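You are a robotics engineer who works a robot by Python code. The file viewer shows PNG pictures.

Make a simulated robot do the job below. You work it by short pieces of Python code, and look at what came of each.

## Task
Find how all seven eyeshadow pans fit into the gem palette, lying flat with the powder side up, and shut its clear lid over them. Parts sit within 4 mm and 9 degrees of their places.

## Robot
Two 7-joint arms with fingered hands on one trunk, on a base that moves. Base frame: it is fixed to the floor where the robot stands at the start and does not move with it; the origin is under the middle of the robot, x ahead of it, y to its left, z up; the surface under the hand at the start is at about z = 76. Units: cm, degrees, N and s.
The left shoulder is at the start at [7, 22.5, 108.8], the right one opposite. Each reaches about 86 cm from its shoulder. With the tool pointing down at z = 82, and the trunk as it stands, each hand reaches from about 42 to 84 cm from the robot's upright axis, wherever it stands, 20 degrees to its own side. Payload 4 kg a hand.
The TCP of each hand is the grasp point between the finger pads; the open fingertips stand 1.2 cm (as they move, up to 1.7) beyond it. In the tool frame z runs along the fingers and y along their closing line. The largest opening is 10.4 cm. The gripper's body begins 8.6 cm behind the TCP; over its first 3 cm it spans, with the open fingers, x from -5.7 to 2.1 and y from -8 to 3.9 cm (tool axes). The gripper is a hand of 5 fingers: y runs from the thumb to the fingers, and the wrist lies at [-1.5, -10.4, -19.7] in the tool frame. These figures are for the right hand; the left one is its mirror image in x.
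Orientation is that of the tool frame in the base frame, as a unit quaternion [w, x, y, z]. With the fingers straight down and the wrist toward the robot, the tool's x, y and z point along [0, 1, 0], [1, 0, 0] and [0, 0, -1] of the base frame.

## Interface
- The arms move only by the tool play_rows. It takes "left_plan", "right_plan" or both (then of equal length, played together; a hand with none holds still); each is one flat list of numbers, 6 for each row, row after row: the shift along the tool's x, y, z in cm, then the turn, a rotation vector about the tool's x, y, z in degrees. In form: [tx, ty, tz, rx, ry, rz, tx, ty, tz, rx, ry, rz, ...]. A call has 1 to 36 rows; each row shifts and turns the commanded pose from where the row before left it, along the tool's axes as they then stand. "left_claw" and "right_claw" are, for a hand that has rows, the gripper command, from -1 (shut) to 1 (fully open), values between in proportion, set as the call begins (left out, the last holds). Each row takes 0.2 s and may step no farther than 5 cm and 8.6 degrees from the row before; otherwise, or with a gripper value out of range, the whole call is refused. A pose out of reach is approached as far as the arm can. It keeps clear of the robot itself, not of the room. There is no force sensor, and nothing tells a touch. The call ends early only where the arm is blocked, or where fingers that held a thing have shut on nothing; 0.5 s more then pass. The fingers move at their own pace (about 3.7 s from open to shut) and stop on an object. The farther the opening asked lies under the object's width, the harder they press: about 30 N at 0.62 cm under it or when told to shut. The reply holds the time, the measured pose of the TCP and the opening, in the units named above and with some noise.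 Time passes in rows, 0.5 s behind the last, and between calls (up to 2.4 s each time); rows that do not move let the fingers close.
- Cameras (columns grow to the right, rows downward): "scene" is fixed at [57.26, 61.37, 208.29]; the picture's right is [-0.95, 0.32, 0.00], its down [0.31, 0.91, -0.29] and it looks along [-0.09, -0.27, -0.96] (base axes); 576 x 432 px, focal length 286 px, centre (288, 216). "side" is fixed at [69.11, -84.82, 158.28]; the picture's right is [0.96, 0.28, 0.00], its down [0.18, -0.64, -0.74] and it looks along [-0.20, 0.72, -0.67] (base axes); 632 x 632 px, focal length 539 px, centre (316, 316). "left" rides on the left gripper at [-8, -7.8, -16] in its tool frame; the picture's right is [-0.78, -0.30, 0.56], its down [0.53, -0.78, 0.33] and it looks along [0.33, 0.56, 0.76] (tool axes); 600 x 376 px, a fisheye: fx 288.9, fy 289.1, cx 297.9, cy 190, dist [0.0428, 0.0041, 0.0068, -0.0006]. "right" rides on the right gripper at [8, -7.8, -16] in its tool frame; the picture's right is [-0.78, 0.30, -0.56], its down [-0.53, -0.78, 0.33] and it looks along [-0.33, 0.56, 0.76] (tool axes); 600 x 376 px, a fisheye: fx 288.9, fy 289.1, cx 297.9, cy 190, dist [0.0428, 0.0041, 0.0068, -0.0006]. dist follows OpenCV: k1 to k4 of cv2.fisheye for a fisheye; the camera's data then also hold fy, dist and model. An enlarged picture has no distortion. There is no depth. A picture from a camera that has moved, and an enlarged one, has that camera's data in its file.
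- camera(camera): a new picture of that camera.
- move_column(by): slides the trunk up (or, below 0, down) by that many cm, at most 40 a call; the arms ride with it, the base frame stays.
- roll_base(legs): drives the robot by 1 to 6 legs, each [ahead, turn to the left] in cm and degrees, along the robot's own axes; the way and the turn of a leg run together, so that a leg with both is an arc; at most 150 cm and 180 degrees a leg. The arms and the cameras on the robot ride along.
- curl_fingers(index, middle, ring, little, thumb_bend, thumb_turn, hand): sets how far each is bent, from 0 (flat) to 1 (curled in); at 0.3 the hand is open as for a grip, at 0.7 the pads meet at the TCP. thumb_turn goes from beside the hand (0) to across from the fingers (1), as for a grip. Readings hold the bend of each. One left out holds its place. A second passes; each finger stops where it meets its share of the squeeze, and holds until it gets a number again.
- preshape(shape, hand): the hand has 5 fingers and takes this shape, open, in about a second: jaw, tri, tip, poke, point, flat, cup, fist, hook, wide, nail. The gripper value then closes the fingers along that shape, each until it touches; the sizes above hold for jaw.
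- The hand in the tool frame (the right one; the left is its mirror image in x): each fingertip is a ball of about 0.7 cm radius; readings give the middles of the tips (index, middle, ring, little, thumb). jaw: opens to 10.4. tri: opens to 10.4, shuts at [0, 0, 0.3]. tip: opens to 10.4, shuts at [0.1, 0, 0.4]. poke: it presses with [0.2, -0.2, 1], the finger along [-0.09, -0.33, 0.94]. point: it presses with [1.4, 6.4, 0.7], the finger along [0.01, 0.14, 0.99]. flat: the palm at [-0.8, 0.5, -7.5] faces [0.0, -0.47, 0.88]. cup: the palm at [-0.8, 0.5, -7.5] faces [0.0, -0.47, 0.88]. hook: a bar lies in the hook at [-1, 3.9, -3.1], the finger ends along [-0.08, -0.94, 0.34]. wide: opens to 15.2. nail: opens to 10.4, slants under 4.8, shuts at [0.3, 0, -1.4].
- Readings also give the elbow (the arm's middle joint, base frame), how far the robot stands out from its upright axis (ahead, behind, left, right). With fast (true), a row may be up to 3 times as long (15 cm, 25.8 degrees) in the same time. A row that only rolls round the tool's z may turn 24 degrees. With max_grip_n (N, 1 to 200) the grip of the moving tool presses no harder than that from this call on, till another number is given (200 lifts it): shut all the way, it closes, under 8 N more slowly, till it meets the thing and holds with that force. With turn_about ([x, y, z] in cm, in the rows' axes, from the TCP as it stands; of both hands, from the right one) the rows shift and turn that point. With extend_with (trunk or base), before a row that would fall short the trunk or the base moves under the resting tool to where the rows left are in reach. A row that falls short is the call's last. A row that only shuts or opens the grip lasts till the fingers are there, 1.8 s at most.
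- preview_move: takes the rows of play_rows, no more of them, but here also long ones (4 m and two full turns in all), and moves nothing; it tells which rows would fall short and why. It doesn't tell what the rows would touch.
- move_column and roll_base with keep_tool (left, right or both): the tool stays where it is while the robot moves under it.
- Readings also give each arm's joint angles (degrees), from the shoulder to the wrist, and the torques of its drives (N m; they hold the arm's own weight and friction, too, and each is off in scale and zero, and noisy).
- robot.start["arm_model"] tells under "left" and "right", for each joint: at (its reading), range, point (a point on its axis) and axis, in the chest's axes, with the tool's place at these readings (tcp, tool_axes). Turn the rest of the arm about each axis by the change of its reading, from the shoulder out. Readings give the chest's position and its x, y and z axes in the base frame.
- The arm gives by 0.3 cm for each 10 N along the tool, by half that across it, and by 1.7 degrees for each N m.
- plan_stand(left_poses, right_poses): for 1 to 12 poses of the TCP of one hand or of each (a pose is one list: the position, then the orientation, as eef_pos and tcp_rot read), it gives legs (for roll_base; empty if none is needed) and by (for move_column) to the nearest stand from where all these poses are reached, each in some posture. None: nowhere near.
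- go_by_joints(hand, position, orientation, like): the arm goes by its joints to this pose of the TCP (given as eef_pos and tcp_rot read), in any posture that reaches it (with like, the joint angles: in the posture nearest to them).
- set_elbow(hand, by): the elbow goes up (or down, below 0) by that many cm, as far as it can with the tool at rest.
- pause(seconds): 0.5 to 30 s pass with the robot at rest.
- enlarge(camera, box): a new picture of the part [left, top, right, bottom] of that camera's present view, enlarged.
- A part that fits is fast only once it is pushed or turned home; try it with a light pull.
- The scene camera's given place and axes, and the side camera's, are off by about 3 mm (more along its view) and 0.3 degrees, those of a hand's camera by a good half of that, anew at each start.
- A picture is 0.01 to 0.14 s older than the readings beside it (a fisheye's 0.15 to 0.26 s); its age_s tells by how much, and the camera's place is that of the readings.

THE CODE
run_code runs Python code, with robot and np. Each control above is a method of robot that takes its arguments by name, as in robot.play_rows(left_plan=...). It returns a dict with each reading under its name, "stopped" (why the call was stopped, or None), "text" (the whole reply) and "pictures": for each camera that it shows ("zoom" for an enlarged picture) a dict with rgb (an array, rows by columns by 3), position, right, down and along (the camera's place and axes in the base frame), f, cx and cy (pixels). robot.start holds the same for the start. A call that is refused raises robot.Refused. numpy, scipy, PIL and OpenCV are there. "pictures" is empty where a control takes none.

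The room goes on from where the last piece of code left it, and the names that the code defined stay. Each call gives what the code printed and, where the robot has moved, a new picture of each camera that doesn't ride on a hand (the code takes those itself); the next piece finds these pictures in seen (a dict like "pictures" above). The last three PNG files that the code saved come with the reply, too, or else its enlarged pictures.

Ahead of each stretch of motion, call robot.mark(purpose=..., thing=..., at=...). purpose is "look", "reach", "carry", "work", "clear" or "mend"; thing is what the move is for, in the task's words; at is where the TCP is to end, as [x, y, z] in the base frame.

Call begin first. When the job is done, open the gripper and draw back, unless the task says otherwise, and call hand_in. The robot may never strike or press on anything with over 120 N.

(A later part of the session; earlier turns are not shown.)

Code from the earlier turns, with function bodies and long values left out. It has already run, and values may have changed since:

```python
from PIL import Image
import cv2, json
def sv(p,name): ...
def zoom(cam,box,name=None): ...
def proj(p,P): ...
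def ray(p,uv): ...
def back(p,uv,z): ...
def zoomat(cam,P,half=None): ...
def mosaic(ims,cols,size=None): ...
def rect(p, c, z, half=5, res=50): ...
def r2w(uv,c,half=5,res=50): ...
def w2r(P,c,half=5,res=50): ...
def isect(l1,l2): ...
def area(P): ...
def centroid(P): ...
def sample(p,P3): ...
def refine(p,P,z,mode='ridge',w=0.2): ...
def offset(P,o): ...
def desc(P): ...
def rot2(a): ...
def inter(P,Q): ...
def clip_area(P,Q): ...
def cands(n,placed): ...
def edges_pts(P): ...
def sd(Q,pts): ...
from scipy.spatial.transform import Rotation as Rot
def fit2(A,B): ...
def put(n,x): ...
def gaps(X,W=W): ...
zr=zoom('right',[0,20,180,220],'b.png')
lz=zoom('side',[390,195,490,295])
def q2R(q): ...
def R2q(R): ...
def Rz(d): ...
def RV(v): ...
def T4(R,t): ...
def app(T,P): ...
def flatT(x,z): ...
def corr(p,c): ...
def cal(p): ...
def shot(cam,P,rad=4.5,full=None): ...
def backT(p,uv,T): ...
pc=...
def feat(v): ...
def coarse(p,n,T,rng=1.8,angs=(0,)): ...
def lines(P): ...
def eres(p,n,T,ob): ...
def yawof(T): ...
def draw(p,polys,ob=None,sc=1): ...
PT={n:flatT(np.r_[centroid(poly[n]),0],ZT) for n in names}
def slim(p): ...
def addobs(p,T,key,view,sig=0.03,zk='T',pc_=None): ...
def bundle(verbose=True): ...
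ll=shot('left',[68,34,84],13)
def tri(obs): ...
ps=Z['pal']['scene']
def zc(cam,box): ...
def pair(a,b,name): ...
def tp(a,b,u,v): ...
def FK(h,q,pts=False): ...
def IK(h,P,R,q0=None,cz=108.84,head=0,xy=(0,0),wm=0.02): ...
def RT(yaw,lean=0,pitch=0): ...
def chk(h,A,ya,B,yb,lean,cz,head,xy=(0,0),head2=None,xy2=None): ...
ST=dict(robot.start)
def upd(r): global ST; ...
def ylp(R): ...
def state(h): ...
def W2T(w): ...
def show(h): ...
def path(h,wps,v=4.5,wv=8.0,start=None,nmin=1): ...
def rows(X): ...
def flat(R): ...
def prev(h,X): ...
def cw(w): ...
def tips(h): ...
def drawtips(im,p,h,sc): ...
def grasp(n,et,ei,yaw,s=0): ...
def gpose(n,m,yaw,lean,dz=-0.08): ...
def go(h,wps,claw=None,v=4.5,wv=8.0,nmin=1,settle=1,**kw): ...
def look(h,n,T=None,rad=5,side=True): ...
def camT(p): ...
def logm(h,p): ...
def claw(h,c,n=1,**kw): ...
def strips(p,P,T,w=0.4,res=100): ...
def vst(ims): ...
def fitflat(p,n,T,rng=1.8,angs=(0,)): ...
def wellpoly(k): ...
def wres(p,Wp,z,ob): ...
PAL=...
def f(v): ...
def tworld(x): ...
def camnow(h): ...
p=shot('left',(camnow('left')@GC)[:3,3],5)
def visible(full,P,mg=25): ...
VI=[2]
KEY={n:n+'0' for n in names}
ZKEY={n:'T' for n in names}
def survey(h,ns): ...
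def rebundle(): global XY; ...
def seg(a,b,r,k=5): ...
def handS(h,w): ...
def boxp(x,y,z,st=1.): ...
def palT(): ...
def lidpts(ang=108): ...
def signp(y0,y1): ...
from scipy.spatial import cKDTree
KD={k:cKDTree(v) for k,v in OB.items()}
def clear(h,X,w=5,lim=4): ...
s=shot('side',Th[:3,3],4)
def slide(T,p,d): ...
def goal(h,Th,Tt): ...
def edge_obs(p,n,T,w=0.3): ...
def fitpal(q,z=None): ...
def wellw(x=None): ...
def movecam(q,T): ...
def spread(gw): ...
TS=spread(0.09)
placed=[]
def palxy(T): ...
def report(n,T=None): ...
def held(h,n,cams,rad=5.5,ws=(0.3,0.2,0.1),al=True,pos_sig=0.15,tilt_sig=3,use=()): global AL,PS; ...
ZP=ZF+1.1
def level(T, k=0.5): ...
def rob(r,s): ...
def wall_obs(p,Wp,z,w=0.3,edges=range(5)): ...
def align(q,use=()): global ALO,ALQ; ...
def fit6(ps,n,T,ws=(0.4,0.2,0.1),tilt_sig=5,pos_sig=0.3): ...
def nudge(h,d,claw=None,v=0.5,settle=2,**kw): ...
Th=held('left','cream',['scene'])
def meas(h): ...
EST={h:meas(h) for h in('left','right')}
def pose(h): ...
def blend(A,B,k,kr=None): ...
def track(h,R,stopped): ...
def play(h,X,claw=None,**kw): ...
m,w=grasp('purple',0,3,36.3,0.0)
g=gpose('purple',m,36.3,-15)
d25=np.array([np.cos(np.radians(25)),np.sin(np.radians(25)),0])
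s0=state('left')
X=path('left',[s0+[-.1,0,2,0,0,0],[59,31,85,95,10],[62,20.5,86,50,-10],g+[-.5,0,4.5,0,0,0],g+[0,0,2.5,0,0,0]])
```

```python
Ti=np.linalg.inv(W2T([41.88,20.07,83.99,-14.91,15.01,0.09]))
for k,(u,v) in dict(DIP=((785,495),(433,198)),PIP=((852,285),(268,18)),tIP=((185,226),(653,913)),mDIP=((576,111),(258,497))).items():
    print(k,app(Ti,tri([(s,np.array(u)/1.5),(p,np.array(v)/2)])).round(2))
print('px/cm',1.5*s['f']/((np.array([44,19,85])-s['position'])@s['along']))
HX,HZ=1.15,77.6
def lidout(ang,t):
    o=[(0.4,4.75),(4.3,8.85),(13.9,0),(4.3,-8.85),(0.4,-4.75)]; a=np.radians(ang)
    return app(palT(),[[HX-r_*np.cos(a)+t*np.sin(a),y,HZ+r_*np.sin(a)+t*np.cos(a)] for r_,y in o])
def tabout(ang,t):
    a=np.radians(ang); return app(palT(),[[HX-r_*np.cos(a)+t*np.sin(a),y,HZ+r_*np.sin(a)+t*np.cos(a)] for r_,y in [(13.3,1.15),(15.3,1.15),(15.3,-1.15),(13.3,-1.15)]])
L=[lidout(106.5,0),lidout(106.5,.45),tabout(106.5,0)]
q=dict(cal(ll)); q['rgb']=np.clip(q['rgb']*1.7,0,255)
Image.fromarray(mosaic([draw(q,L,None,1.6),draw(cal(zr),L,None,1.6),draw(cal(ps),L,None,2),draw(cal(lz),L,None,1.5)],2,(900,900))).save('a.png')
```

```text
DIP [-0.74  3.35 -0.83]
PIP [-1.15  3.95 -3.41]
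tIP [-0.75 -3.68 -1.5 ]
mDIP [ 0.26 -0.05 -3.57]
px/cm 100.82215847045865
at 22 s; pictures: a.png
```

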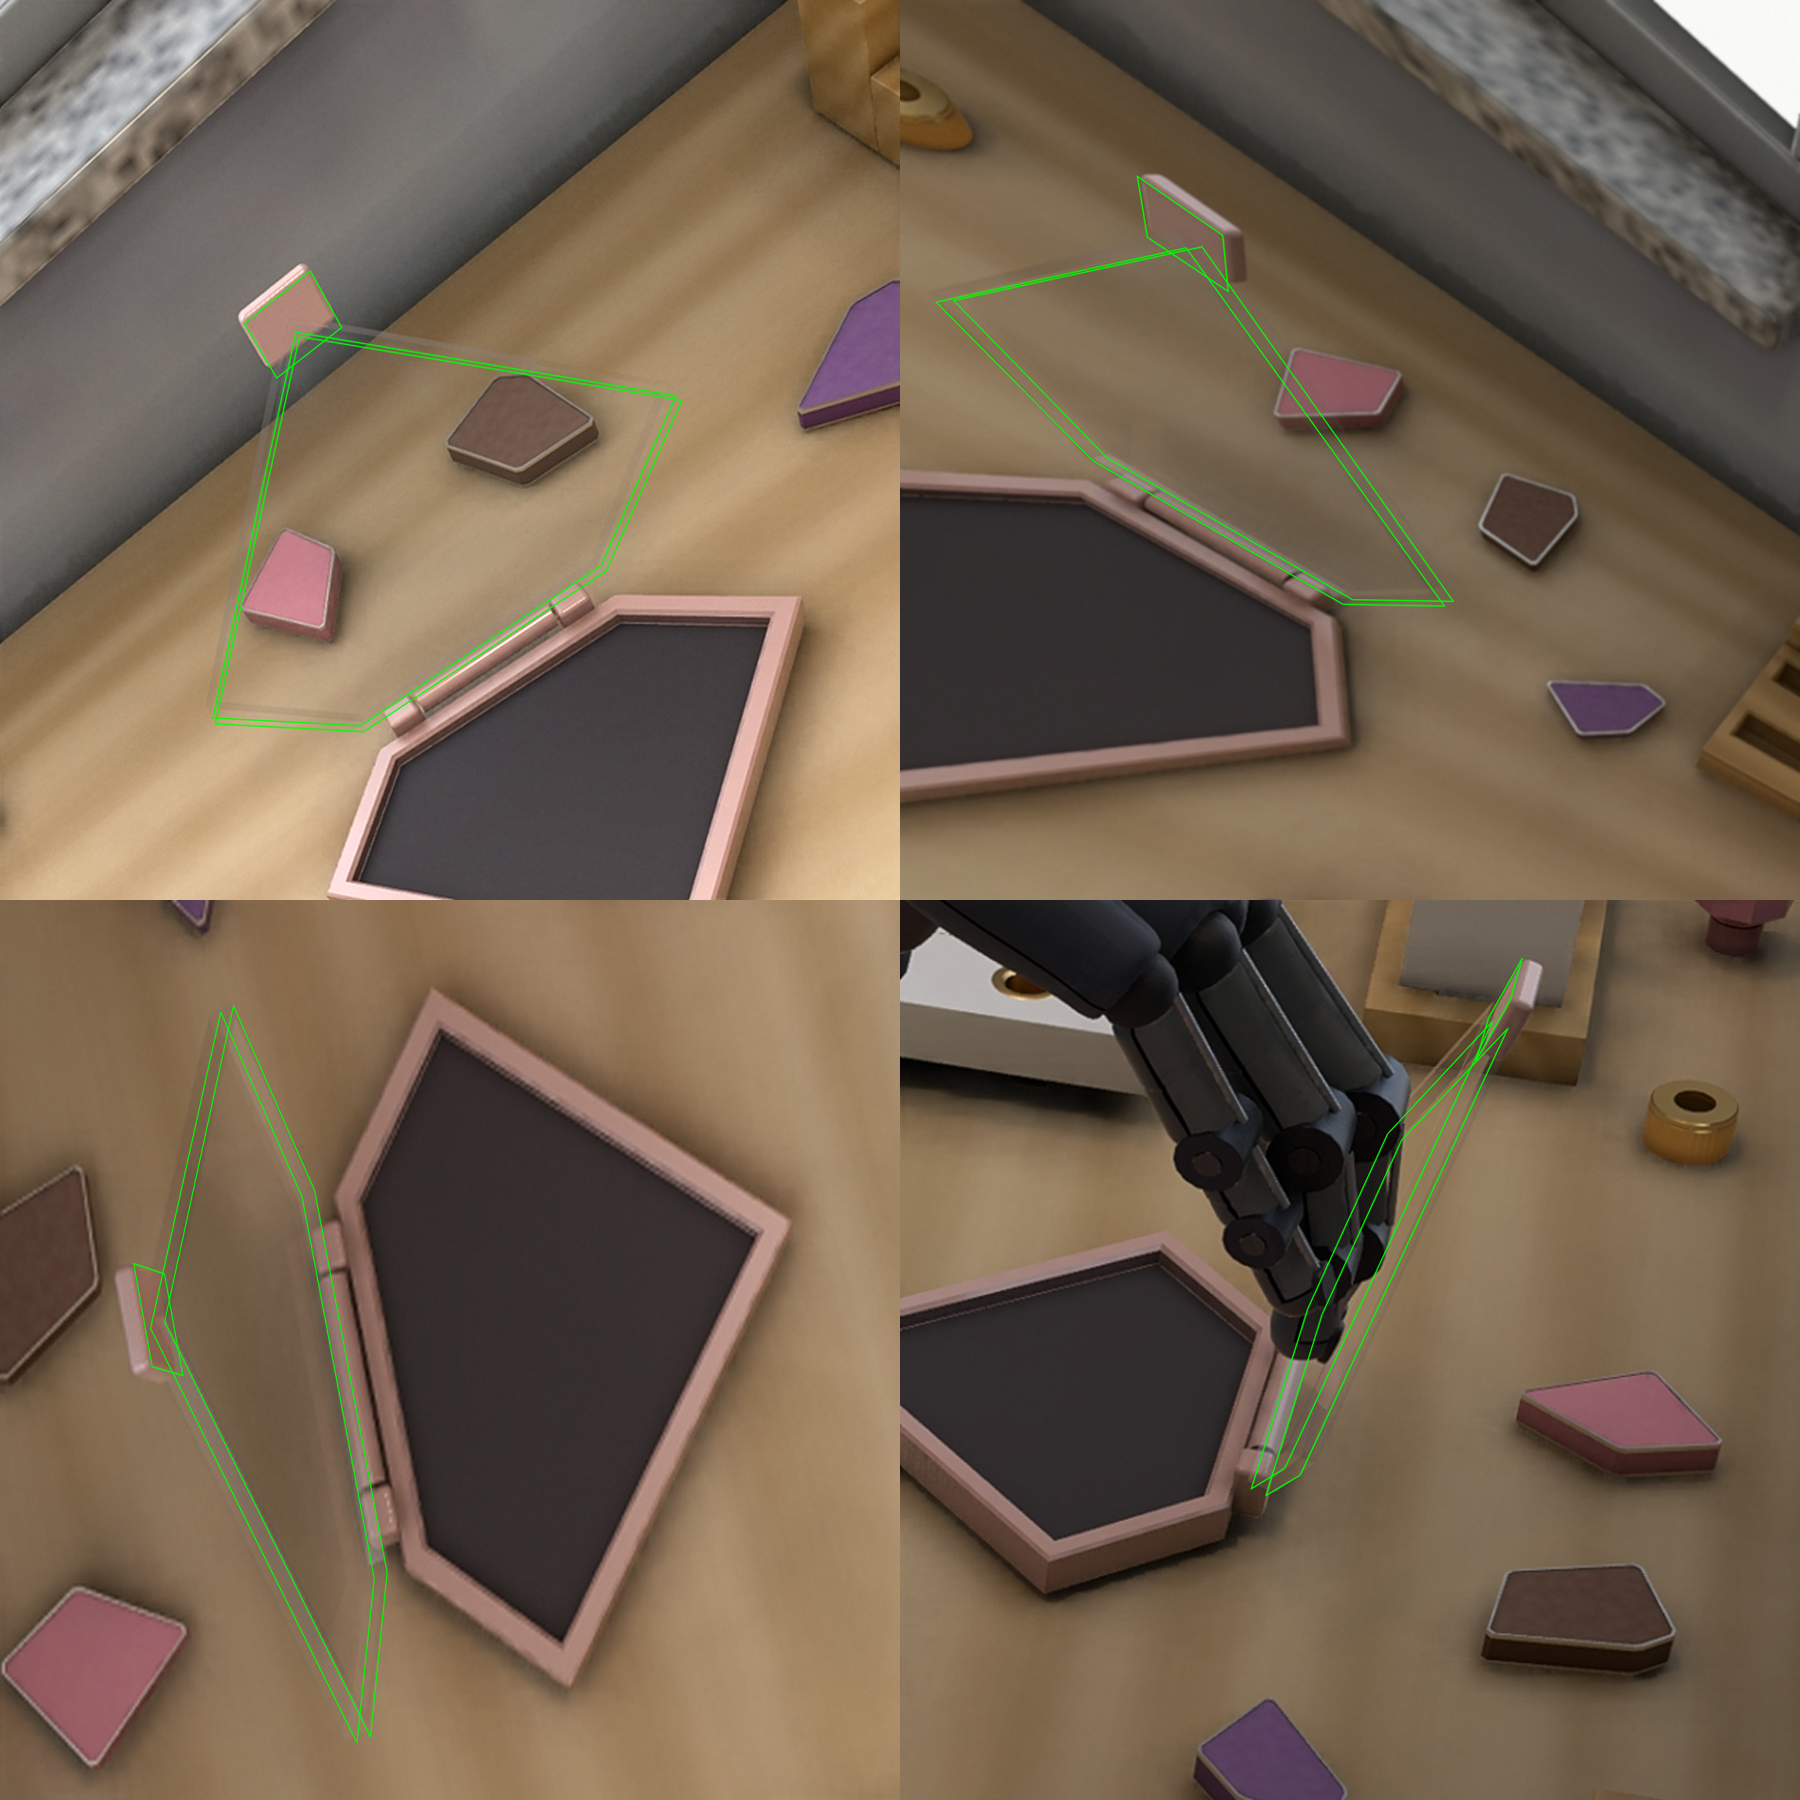

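```python
HX,HZ=1.15,77.75
def lidpts(ang=106.5):
    P=[]
    for r_ in np.arange(0.3,15.4,0.3):
        hw=1.2 if r_>13.2 else min(4.6+(r_-0.4),1.2+(13.2-r_)*0.9)
        for y in np.linspace(-hw,hw,int(hw*5)+2):
            for t in (0.0,0.5): P.append([HX-r_*np.cos(np.radians(ang))+t*np.sin(np.radians(ang)),y,HZ+r_*np.sin(np.radians(ang))+t*np.cos(np.radians(ang))])
    return app(palT(),P)
KD['lid']=cKDTree(lidpts())
def handS(h,w):
    y=w/2+0.65; t=y+0.25
    L=seg([0,y,.4],[.1,y*.85+1.22,-.85],.8,3)+seg([.1,y*.85+1.22,-.85],[.5,y*.5+2.7,-3.4],.85,4)+seg([.5,y*.5+2.7,-3.4],[1.2,2.7,-8],1.0,5)
    L+=seg([0,-t,.3],[0,-t*.8-1.4,-1.5],.95,3)+seg([0,-t*.8-1.4,-1.5],[.3,-t*.4-2,-7],1.1,5)+seg([.3,-t*.4-2,-7],[.6,-3.3,-10.5],1.8,3)
    for x,zz in ((-1,0),(-3,-.5),(-4.7,-1.3)): L+=seg([x,2.7,-8+zz],[x,2.6,-3.2+zz],1.1,4)+seg([x,2.6,-3.2+zz],[x,0,-3.4+zz],1.0,3)
    for x in (0.3,-1.7,-3.9): L+=seg([x,1.8,-8.8],[x*.8-.3,-4,-12.5],2.0,5)
    L+=seg([-1.5,-6,-14],[-1.5,-10.4,-19.7],4.2,4)+seg([1,-9,-17],[8.4,-8.5,-17],1,5)+[np.array([8.4,-8.5,-17,2.2])]
    L=np.array(L)
    if h=='left': L[:,0]*=-1
    return L
g=gpose('purple',m,36.3,-17)
Tt=flatT(tworld(TS['purple'])-1.9*d25,ZP)@np.linalg.inv(PT['purple'])@W2T(g); gp=np.r_[Tt[:3,3],ylp(Tt[:3,:3])]; clear('left',gp,3.5)
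X=path('left',[s0+[-.15,0,2,0,0,0],[59,31,85,95,10],[62,20,86,50,-12],g+[-.5,0,4.5,0,0,0],g+[0,0,2.0,0,0,0]],v=3.5); clear('left',X,4.8); print(X[:4].round(2))
robot.mark(purpose='reach',thing='purple eyeshadow pan',at=g[:3].tolist())
play('left',np.vstack([X,X[-1:]]))
def locate(h,n,add=True):
    p=shot(h,PT[n][:3,3],5); T,ob,st=fitflat(cal(p),n,PT[n],0); print(h,n,(T[:2,3]-PT[n][:2,3]).round(3),round(yawof(T),2),st)
    VI[0]+=1
    if add: addobs(p,T,KEY[n],h+str(VI[0]),0.02,ZKEY[n])
    return T
T=locate('left','purple'); look('left','purple');
```

```text
clearance {'lid': (0.2, 0, [-0.0, 4.0, -3.0])}
clearance {'lid': (0.9, 0, [-0.0, -3.0, 0.0]), 'org': (2.5, 15, [-0.0, -4.0, -3.0])}
[[ 62.41  35.58  78.15 115.01  16.61  -0.56]
 [ 62.33  35.58  79.5  115.01  16.61  -0.56]
 [ 61.53  35.01  81.95 112.47  15.83  -0.46]
 [ 60.1   33.33  83.77 105.12  13.5   -0.2 ]]
left [ 67.76  18.45  79.03  36.23 -17.04   0.11] w 4.83 tips [-0.03, 3.08, 0.41] [0.01, -3.14, 0.3] q [51.5, 1.5, -39.8, 47.8, -8.9, -87.5, 58.2] chest [0.05, 0.06, 118.87] t 25.5
left purple [0.023 0.086] 0.07 (0.016, 0.001, [15, 8, 0, 24, 22], 69)
at 26 s; pictures: scene, side, a.png
```

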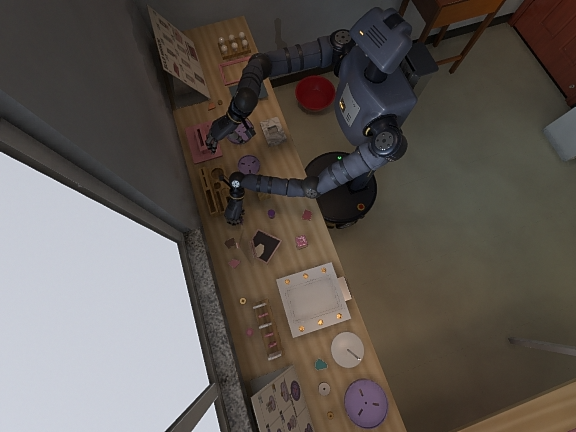

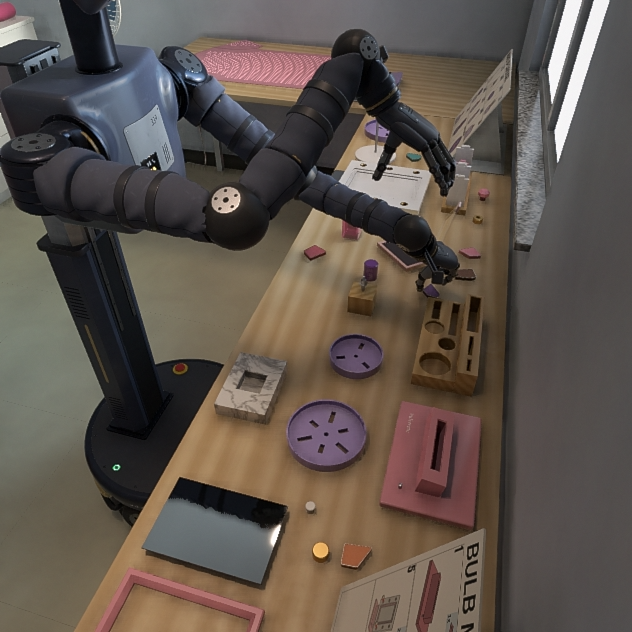

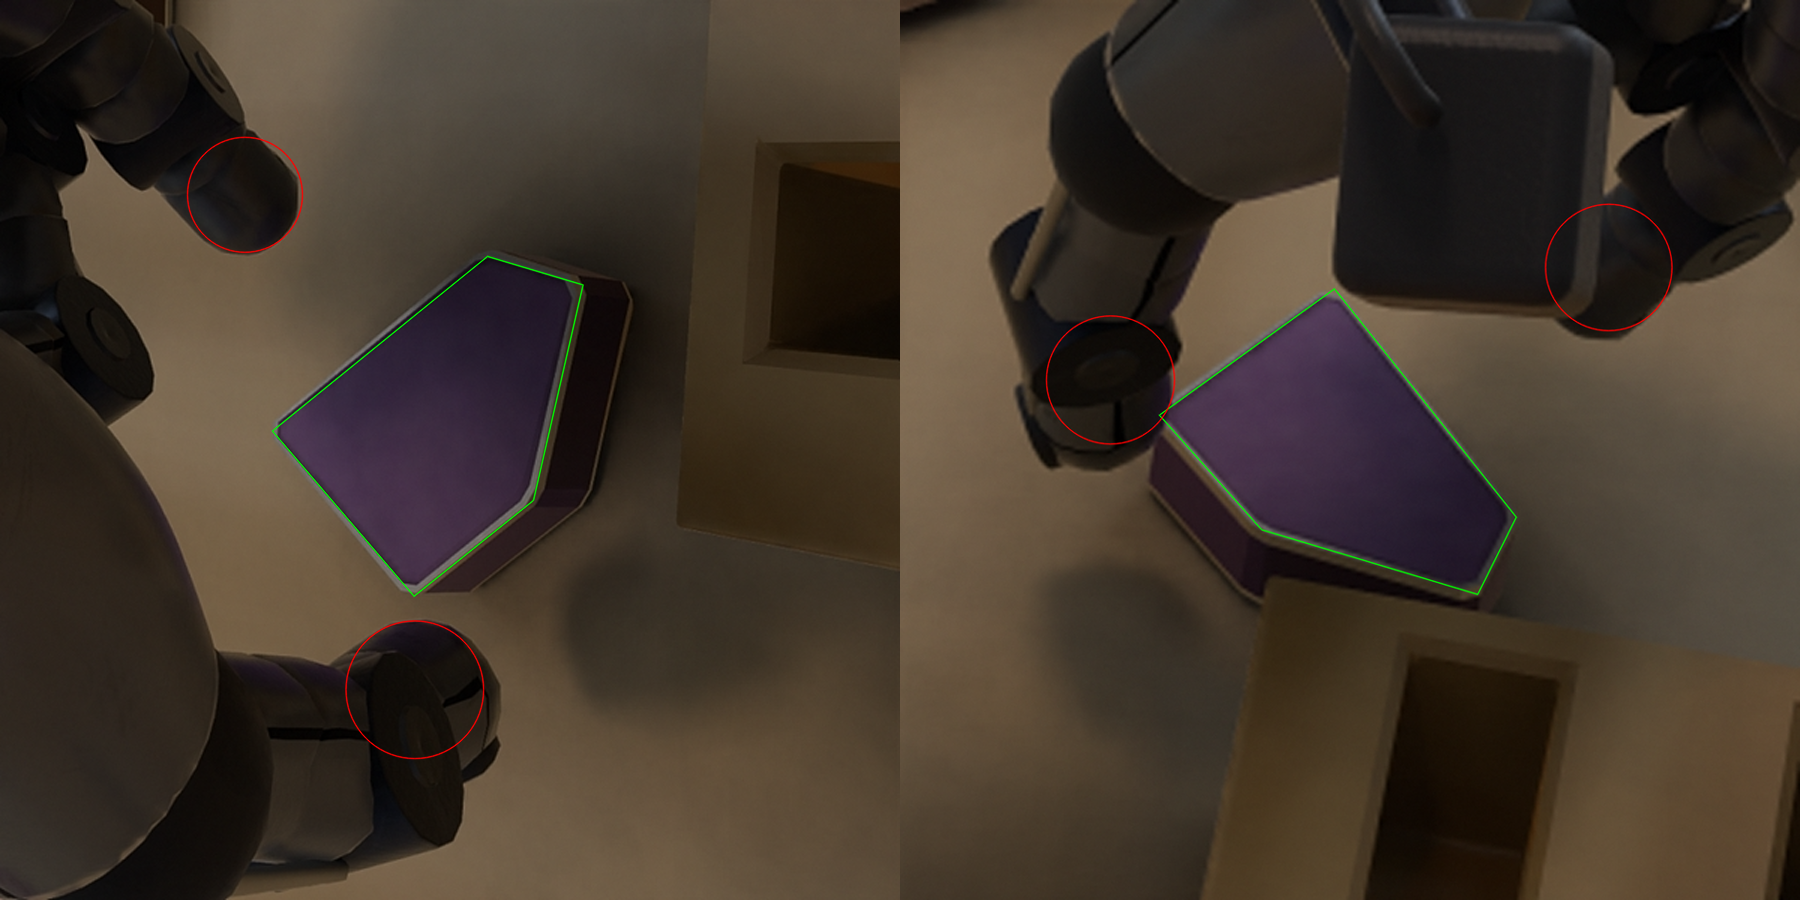

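```python
def check(ns=None,cams=('scene',),upd_=True):
    global PAL
    q=cal(shot('scene',np.r_[PAL[:2]-[5,0],77.3],8.5)); x=fitpal(q)
    for n in (placed if ns is None else ns):
        for c in cams:
            try:
                T,ob,st=fitflat(cal(shot(c,PT[n][:3,3],4)),n,PT[n],0); print(c,n,(T[:2,3]-PT[n][:2,3]).round(3),round(yawof(T)-yawof(PT[n]),1),st)
                if upd_ and c=='scene' and sum(k>5 for k in st[2])>=3 and st[1]<0.02: PT[n]=T
            except Exception as e: print(c,n,'not seen')
    q2=cal(shot('side',np.r_[PAL[:2]-[5,0],77.3],8.5))
    Image.fromarray(np.hstack([cv2.resize(q['rgb'],(1120,840),interpolation=cv2.INTER_CUBIC),cv2.resize(q2['rgb'],(840,840),interpolation=cv2.INTER_CUBIC)])).save('c.png')
    return x
check(); report('cream')
g=gpose('purple',m,36.3,-17,0.02); print(g)
go('left',[g],cw(4.2),v=1.2,settle=0)
claw('left',-1,max_grip_n=8)
p,s=look('left','purple')
Th,obs=fit6([cal(p),cal(s)],'purple',PT['purple'])
```

```text
pal scene [64.534 34.003] -2.69 [ 3 14  7 11 34] 107
scene cream [-0.009 -0.013] -0.1 (0.037, 0.009, [28, 2, 20, 18, 13, 22], 103)
cream off target [ 0.06 -0.06] 0.2 gaps {'e0-W': [0.0, 0.0], 'e1-W': [0.03, 0.1], 'e2-pink?': [0.17, 0.22], 'e3-brown?': [0.2, 0.19], 'e4-teal?': [0.16, 0.15], 'e5-purple?': [0.06, 0.01]}
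[ 67.77426921  18.4803031   77.21601633  36.3        -17.           0.        ]
left [ 67.73  18.52  77.22  36.3  -17.     0.  ] w 4.35 tips [-0.01, 2.83, 0.36] [0.01, -2.88, 0.23] q [51.3, 0.6, -40.0, 44.1, -9.4, -84.4, 59.4] chest [0.05, 0.07, 118.87] t 26.6
left [ 67.73  18.52  77.22  36.3  -17.     0.  ] w 2.65 tips [-0.13, 1.89, 0.45] [0.0, -1.92, 0.31] q [51.3, 0.7, -40.0, 44.2, -9.4, -84.5, 59.4] chest [0.02, 0.07, 118.87] t 28.3
fit purple [67.727 19.102 76.908] yaw -1.01 normal [-1.7  0.3] d -0.003 res [('left', 0.005, [2, 0, 0, 16, 22]), ('side', 0.133, [0, 0, 0, 0, 1])]
at 28 s; pictures: scene, side, c.png, a.png
```

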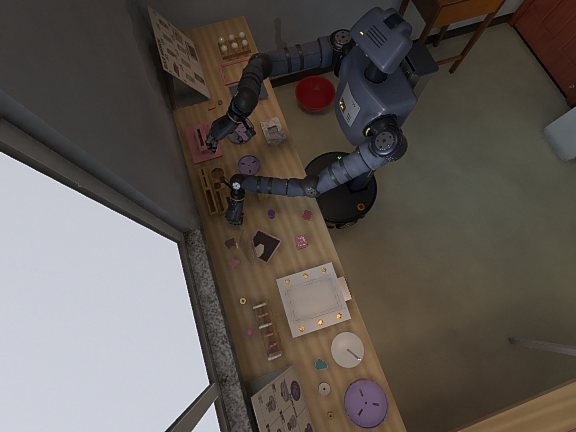

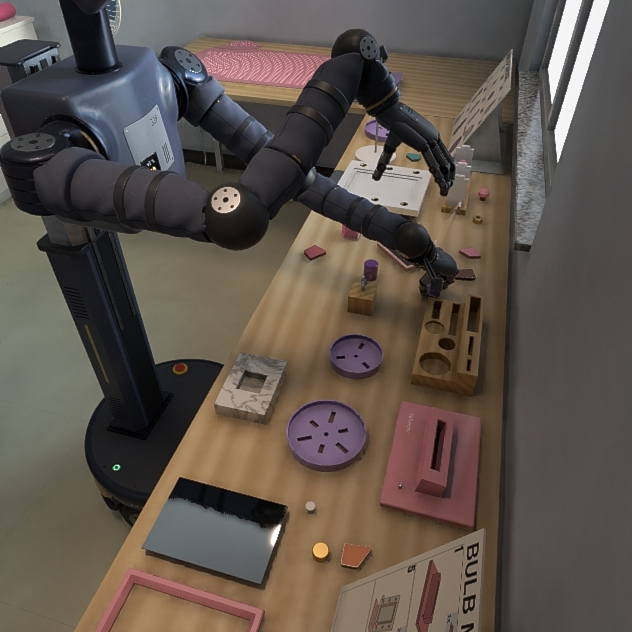

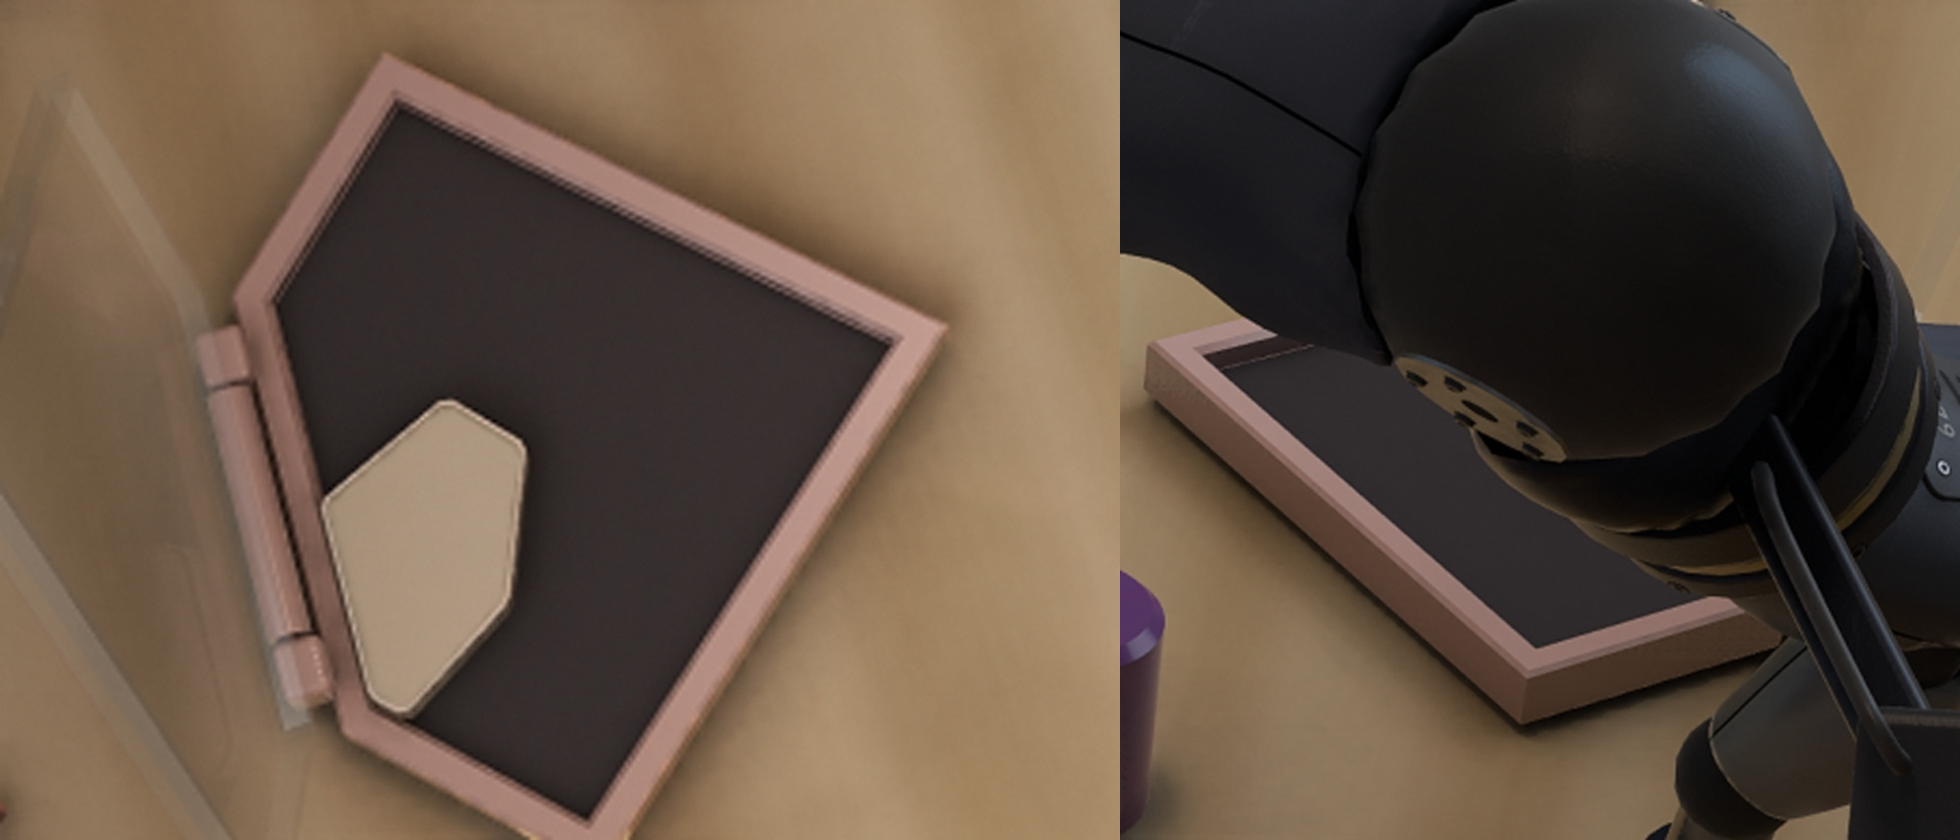

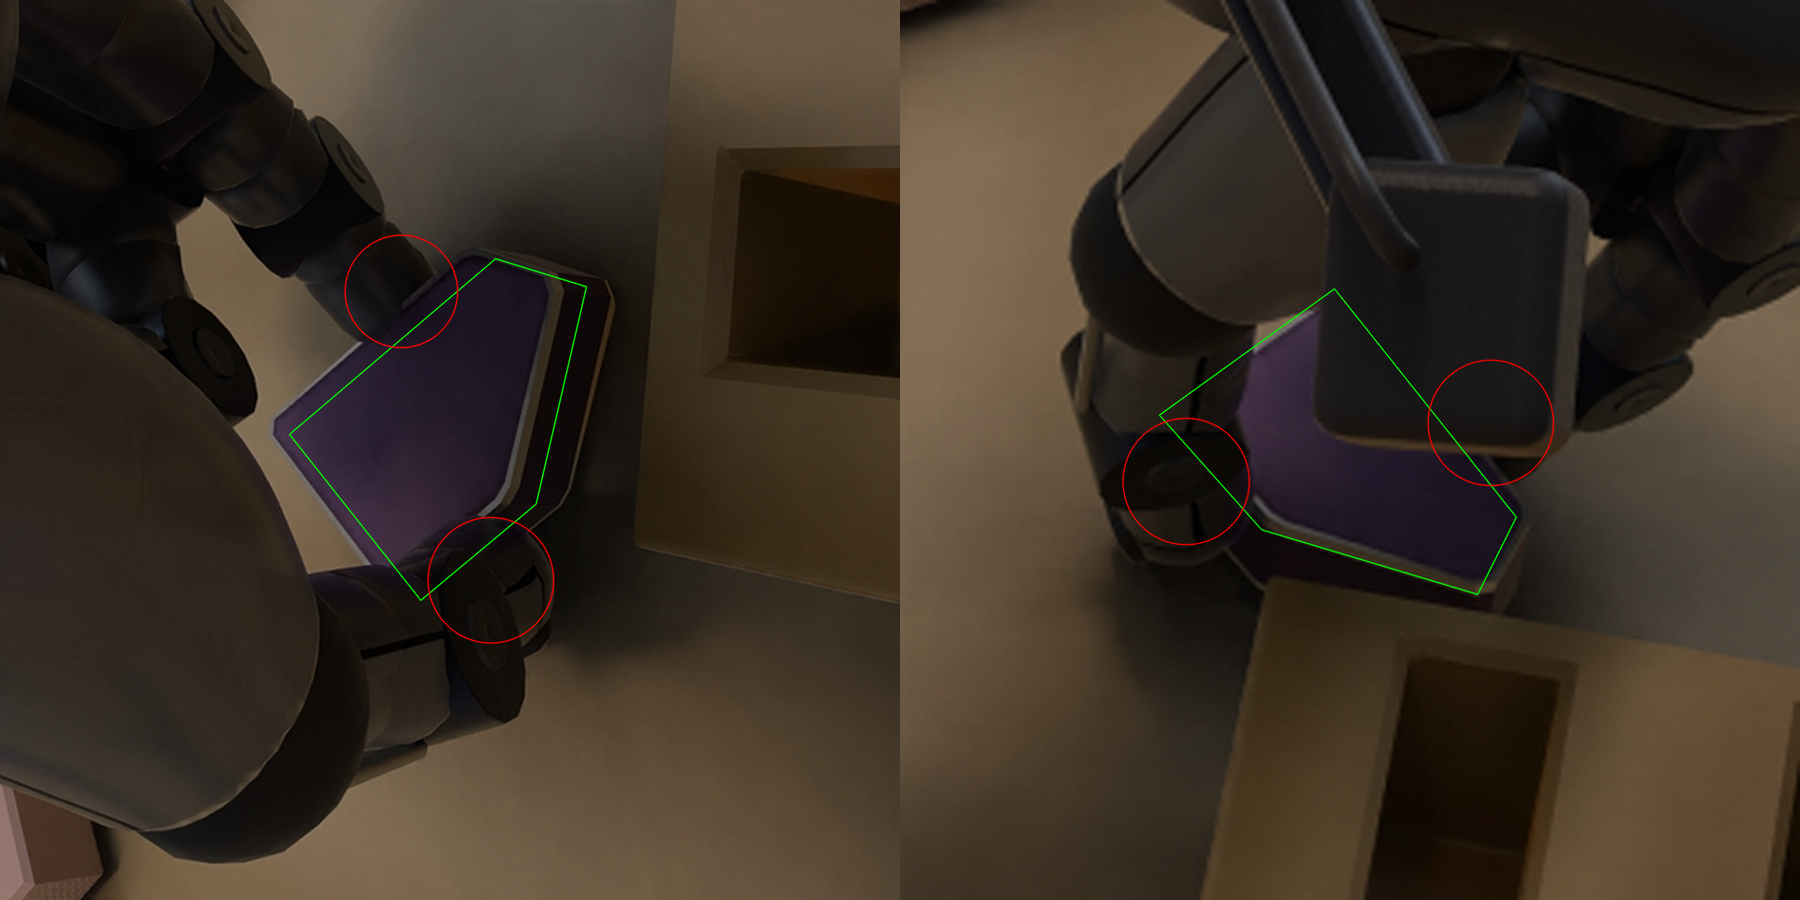

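```python
_eo2=edge_obs
def edge_obs(p,n,T,w=0.3):
    c=np.median(sample(p,app(T,np.array([[a,b] for a in(-.6,0,.6) for b in(-.6,0,.6)]))),0); k=pc[n].sum()/max(c.sum(),1)
    if k>1.25: p=dict(p); p['rgb']=p['rgb']*min(k*0.9,2.5)
    return _eo2(p,n,T,w)
robot.mark(purpose='carry',thing='purple eyeshadow pan',at=gp[:3].tolist())
s0=state('left'); X=path('left',[s0+[-.1,0,1.6,0,0,0],s0+[-4,1,4,-6,0,0]],v=2); clear('left',X,3)
play('left',np.vstack([X,X[-1:]]))
GC=np.linalg.inv(camT(cal(p)))@Th
Th=held('left','purple',['side'],al=False,pos_sig=0.3,tilt_sig=6,ws=(0.4,0.3,0.2,0.1)); print(tips('left')[[0,4]])
```

```text
clearance {'lid': (1.6, 0, [5.0, 3.0, -4.0]), 'org': (2.0, 0, [-0.0, -3.0, -4.0])}
left [ 63.72  19.47  81.22  30.41 -17.06  -0.05] w 2.82 tips [-0.02, 2.01, 0.37] [-0.13, -2.0, 0.18] q [43.5, 9.1, -39.6, 70.7, -7.9, -95.6, 52.1] chest [0.04, 0.08, 118.87] t 29.9
predicted [63.863 19.941 80.791] -6.91 [-1.8  0.3]
fit purple [63.937 20.141 80.549] yaw -3.37 normal [ 1.  -1.4] d -0.042 res [('left', 0.009, [7, 17, 10, 26, 21]), ('side', 0.126, [10, 17, 10, 29, 12])]
[[65.41043291 20.56063877 80.86016156]
 [62.03292723 18.39281809 81.00613708]]
at 30 s; pictures: scene, side, a.png
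```

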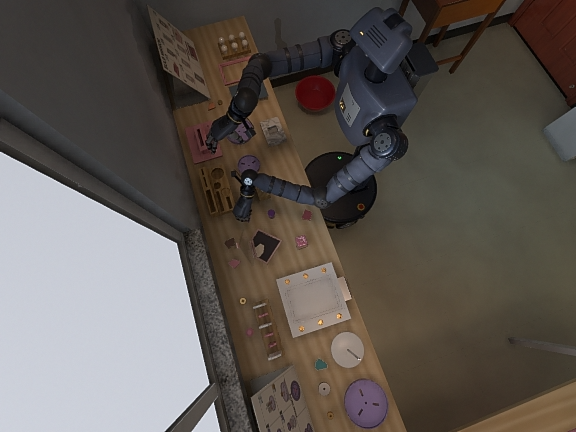

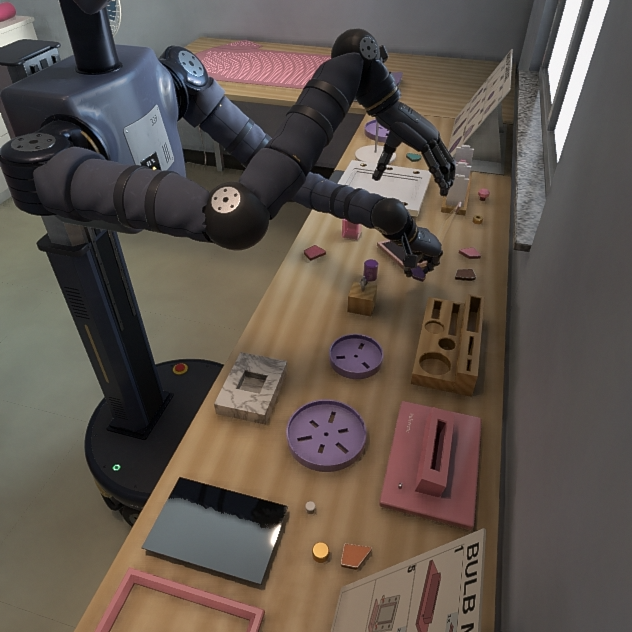

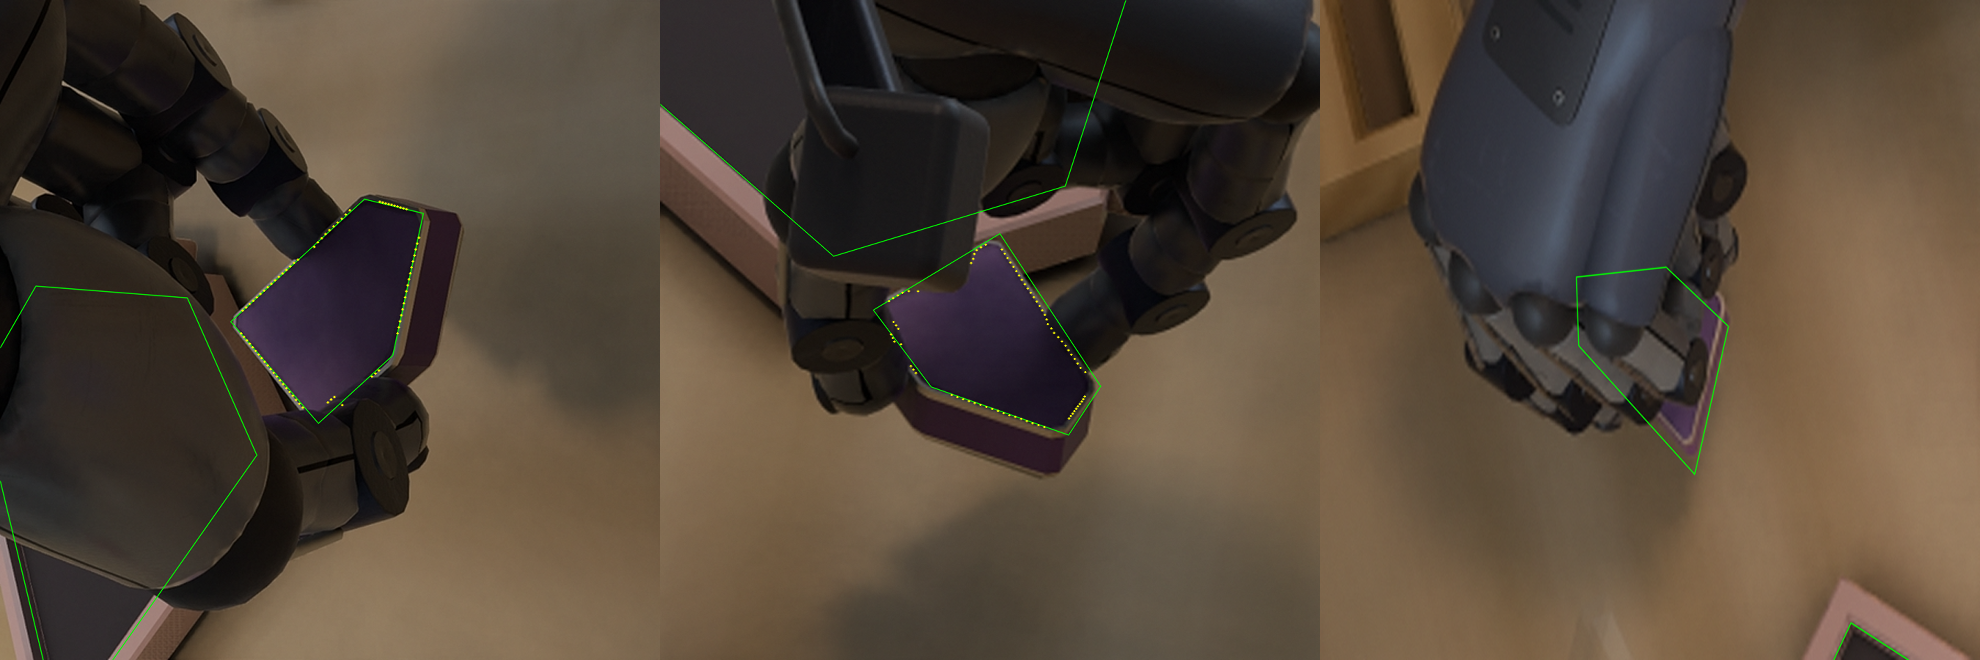

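```python
GC=np.linalg.inv(camT(PS['left']))@slide(Th,PS['left'],-0.6)
Th=held('left','purple',['scene'],al=False,pos_sig=0.3,tilt_sig=4,ws=(0.2,0.1)); GC=np.linalg.inv(camT(PS['left']))@Th
print(app(np.linalg.inv(Th),tips('left')[[0,4]]))
xd=tworld(TS['purple'])-2.1*d25; report('purple',flatT(xd,ZP))
g=goal('left',level(Th),flatT(xd,ZP)); print(g); clear('left',g,3.4)
X=path('left',[g+[-1.5,-4,3.6,8,0,0],g+[-0.3,-0.2,1.5,0,0,0]],v=3); clear('left',X,2.9)
play('left',np.vstack([X,X[-1:]]))
Th=held('left','purple',['scene'],use=['cream']); report('purple',Th)
```

```text
predicted [63.919 19.693 80.949] -3.37 [ 1.  -1.4]
fit purple [63.904 19.636 81.004] yaw -4.0 normal [ 0.5 -0.5] d -0.006 res [('left', 0.005, [6, 17, 10, 27, 21]), ('scene', 0.047, [0, 0, 0, 7, 11])]
[[ 1.4394994   1.02608767 -0.13816925]
 [-1.7796723  -1.37104651 -0.00405658]]
purple off target [-1.86 -0.98] 0.0 gaps {'e0-teal?': [-1.81, -1.79], 'e1-orange?': [-1.88, -1.92], 'e2-W': [0.64, 0.67], 'e3-W': [1.91, 1.9], 'e4-cream': [0.12, 0.16]}
[ 60.91422813  30.54669776  77.96957828  -3.07254697 -16.70774172  -0.15362151]
clearance {'lid': (0.7, 0, [-0.0, 4.0, -3.0])}
clearance {'lid': (1.5, 7, [-0.0, 4.0, -3.0]), 'cyl': (3.0, 4, [-0.0, -3.0, -2.0])}
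left [ 60.59  30.34  79.45  -2.93 -16.64  -0.22] w 2.86 tips [-0.09, 1.95, 0.43] [-0.03, -2.11, 0.18] q [30.3, 35.4, -35.6, 91.5, 14.6, -70.9, 24.4] chest [0.03, 0.09, 118.84] t 31.9
align left [-0.099  0.093 -0.078 -0.004  0.037  0.049] 0.005 [30  6  7  0 27]
predicted [60.91  30.578 79.016] -37.34 [-0.  -0.4]
fit purple [60.817 30.475 79.111] yaw -39.26 normal [0.1 0.6] d 0.001 res [('left', 0.005, [11, 17, 10, 27, 22]), ('scene', 0.016, [4, 0, 0, 0, 13])]
purple off target [-2.2 -1.1] -1.7 gaps {'e0-teal?': [-2.11, -2.16], 'e1-orange?': [-2.19, -2.31], 'e2-W': [0.84, 0.82], 'e3-W': [2.3, 2.16], 'e4-cream': [0.16, 0.1]}
at 32 s; pictures: scene, side, a.png
```

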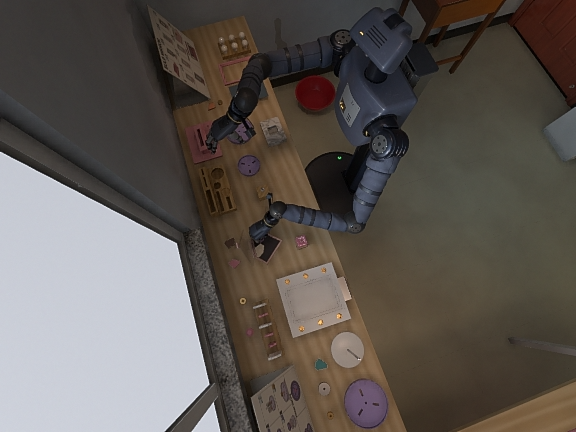

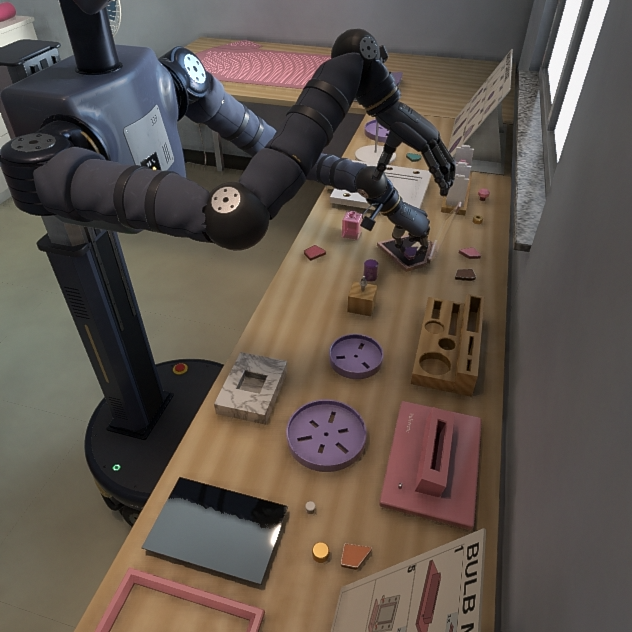

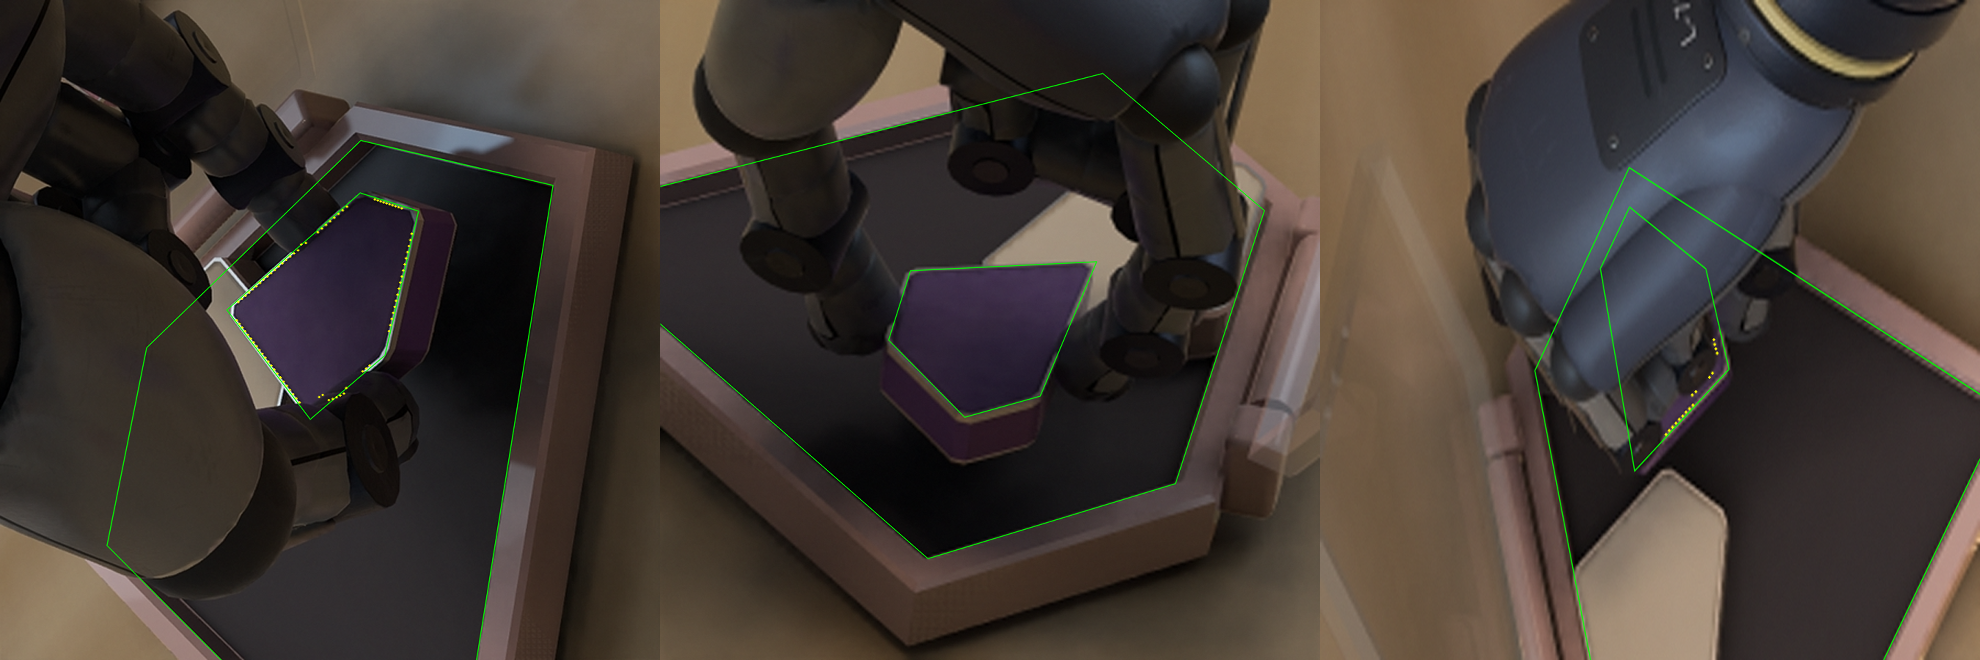

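```python
Th=held('left','purple',['scene','side'],use=['cream']); GC=np.linalg.inv(camT(PS['left']))@Th
xd=tworld(TS['purple'])-1.95*d25+[0,-0.03,0]
g=goal('left',level(Th,0),flatT(xd,ZP+0.03)); print(g); clear('left',g,3.5)
go('left',[g],v=0.7,settle=1)
claw('left',cw(3.5))
Th=held('left','purple',['scene','side'],use=['cream']); report('purple',Th)
```

```text
align left [-0.099  0.093 -0.078 -0.002  0.037  0.047] 0.005 [30  6  7  0 28]
predicted [60.911 30.578 79.016] -37.34 [-0.  -0.4]
fit purple [60.815 30.472 79.109] yaw -39.26 normal [0.1 0.6] d 0.001 res [('left', 0.007, [12, 17, 10, 27, 22]), ('scene', 0.087, [4, 0, 0, 0, 14]), ('side', 0.009, [12, 17, 10, 26, 22])]
[ 61.07282558  30.48354333  78.12806062  -1.18532275 -16.64171143  -0.22099646]
clearance {'lid': (0.5, 0, [-0.0, 4.0, -3.0])}
left [ 61.1   30.48  78.13  -1.22 -16.65  -0.22] w 2.86 tips [-0.09, 1.95, 0.43] [-0.03, -2.11, 0.18] q [30.4, 34.1, -35.9, 88.7, 13.1, -69.6, 25.3] chest [0.05, 0.08, 118.84] t 33.0
left [ 61.1   30.48  78.13  -1.22 -16.65  -0.22] w 3.48 tips [-0.05, 2.45, 0.35] [-0.01, -2.48, 0.29] q [30.3, 34.1, -35.9, 88.7, 13.1, -69.6, 25.3] chest [0.04, 0.08, 118.84] t 34.1
align left [ 0.033  0.079 -0.091 -0.002  0.022  0.01 ] 0.003 [32  9  8  0 21]
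predicted [61.273 30.587 77.798] -37.83 [0.1 0.6]
fit purple [61.242 30.58  77.775] yaw -37.23 normal [-0.1  0.1] d 0.002 res [('left', 0.007, [15, 17, 10, 29, 22]), ('scene', 0.007, [10, 0, 0, 0, 11]), ('side', 0.015, [15, 17, 10, 29, 22])]
purple off target [-1.78 -0.98] 0.3 gaps {'e0-teal?': [-1.73, -1.71], 'e1-orange?': [-1.82, -1.85], 'e2-W': [0.57, 0.61], 'e3-W': [1.82, 1.83], 'e4-cream': [0.14, 0.2]}
at 34 s; pictures: scene, side, a.png
```

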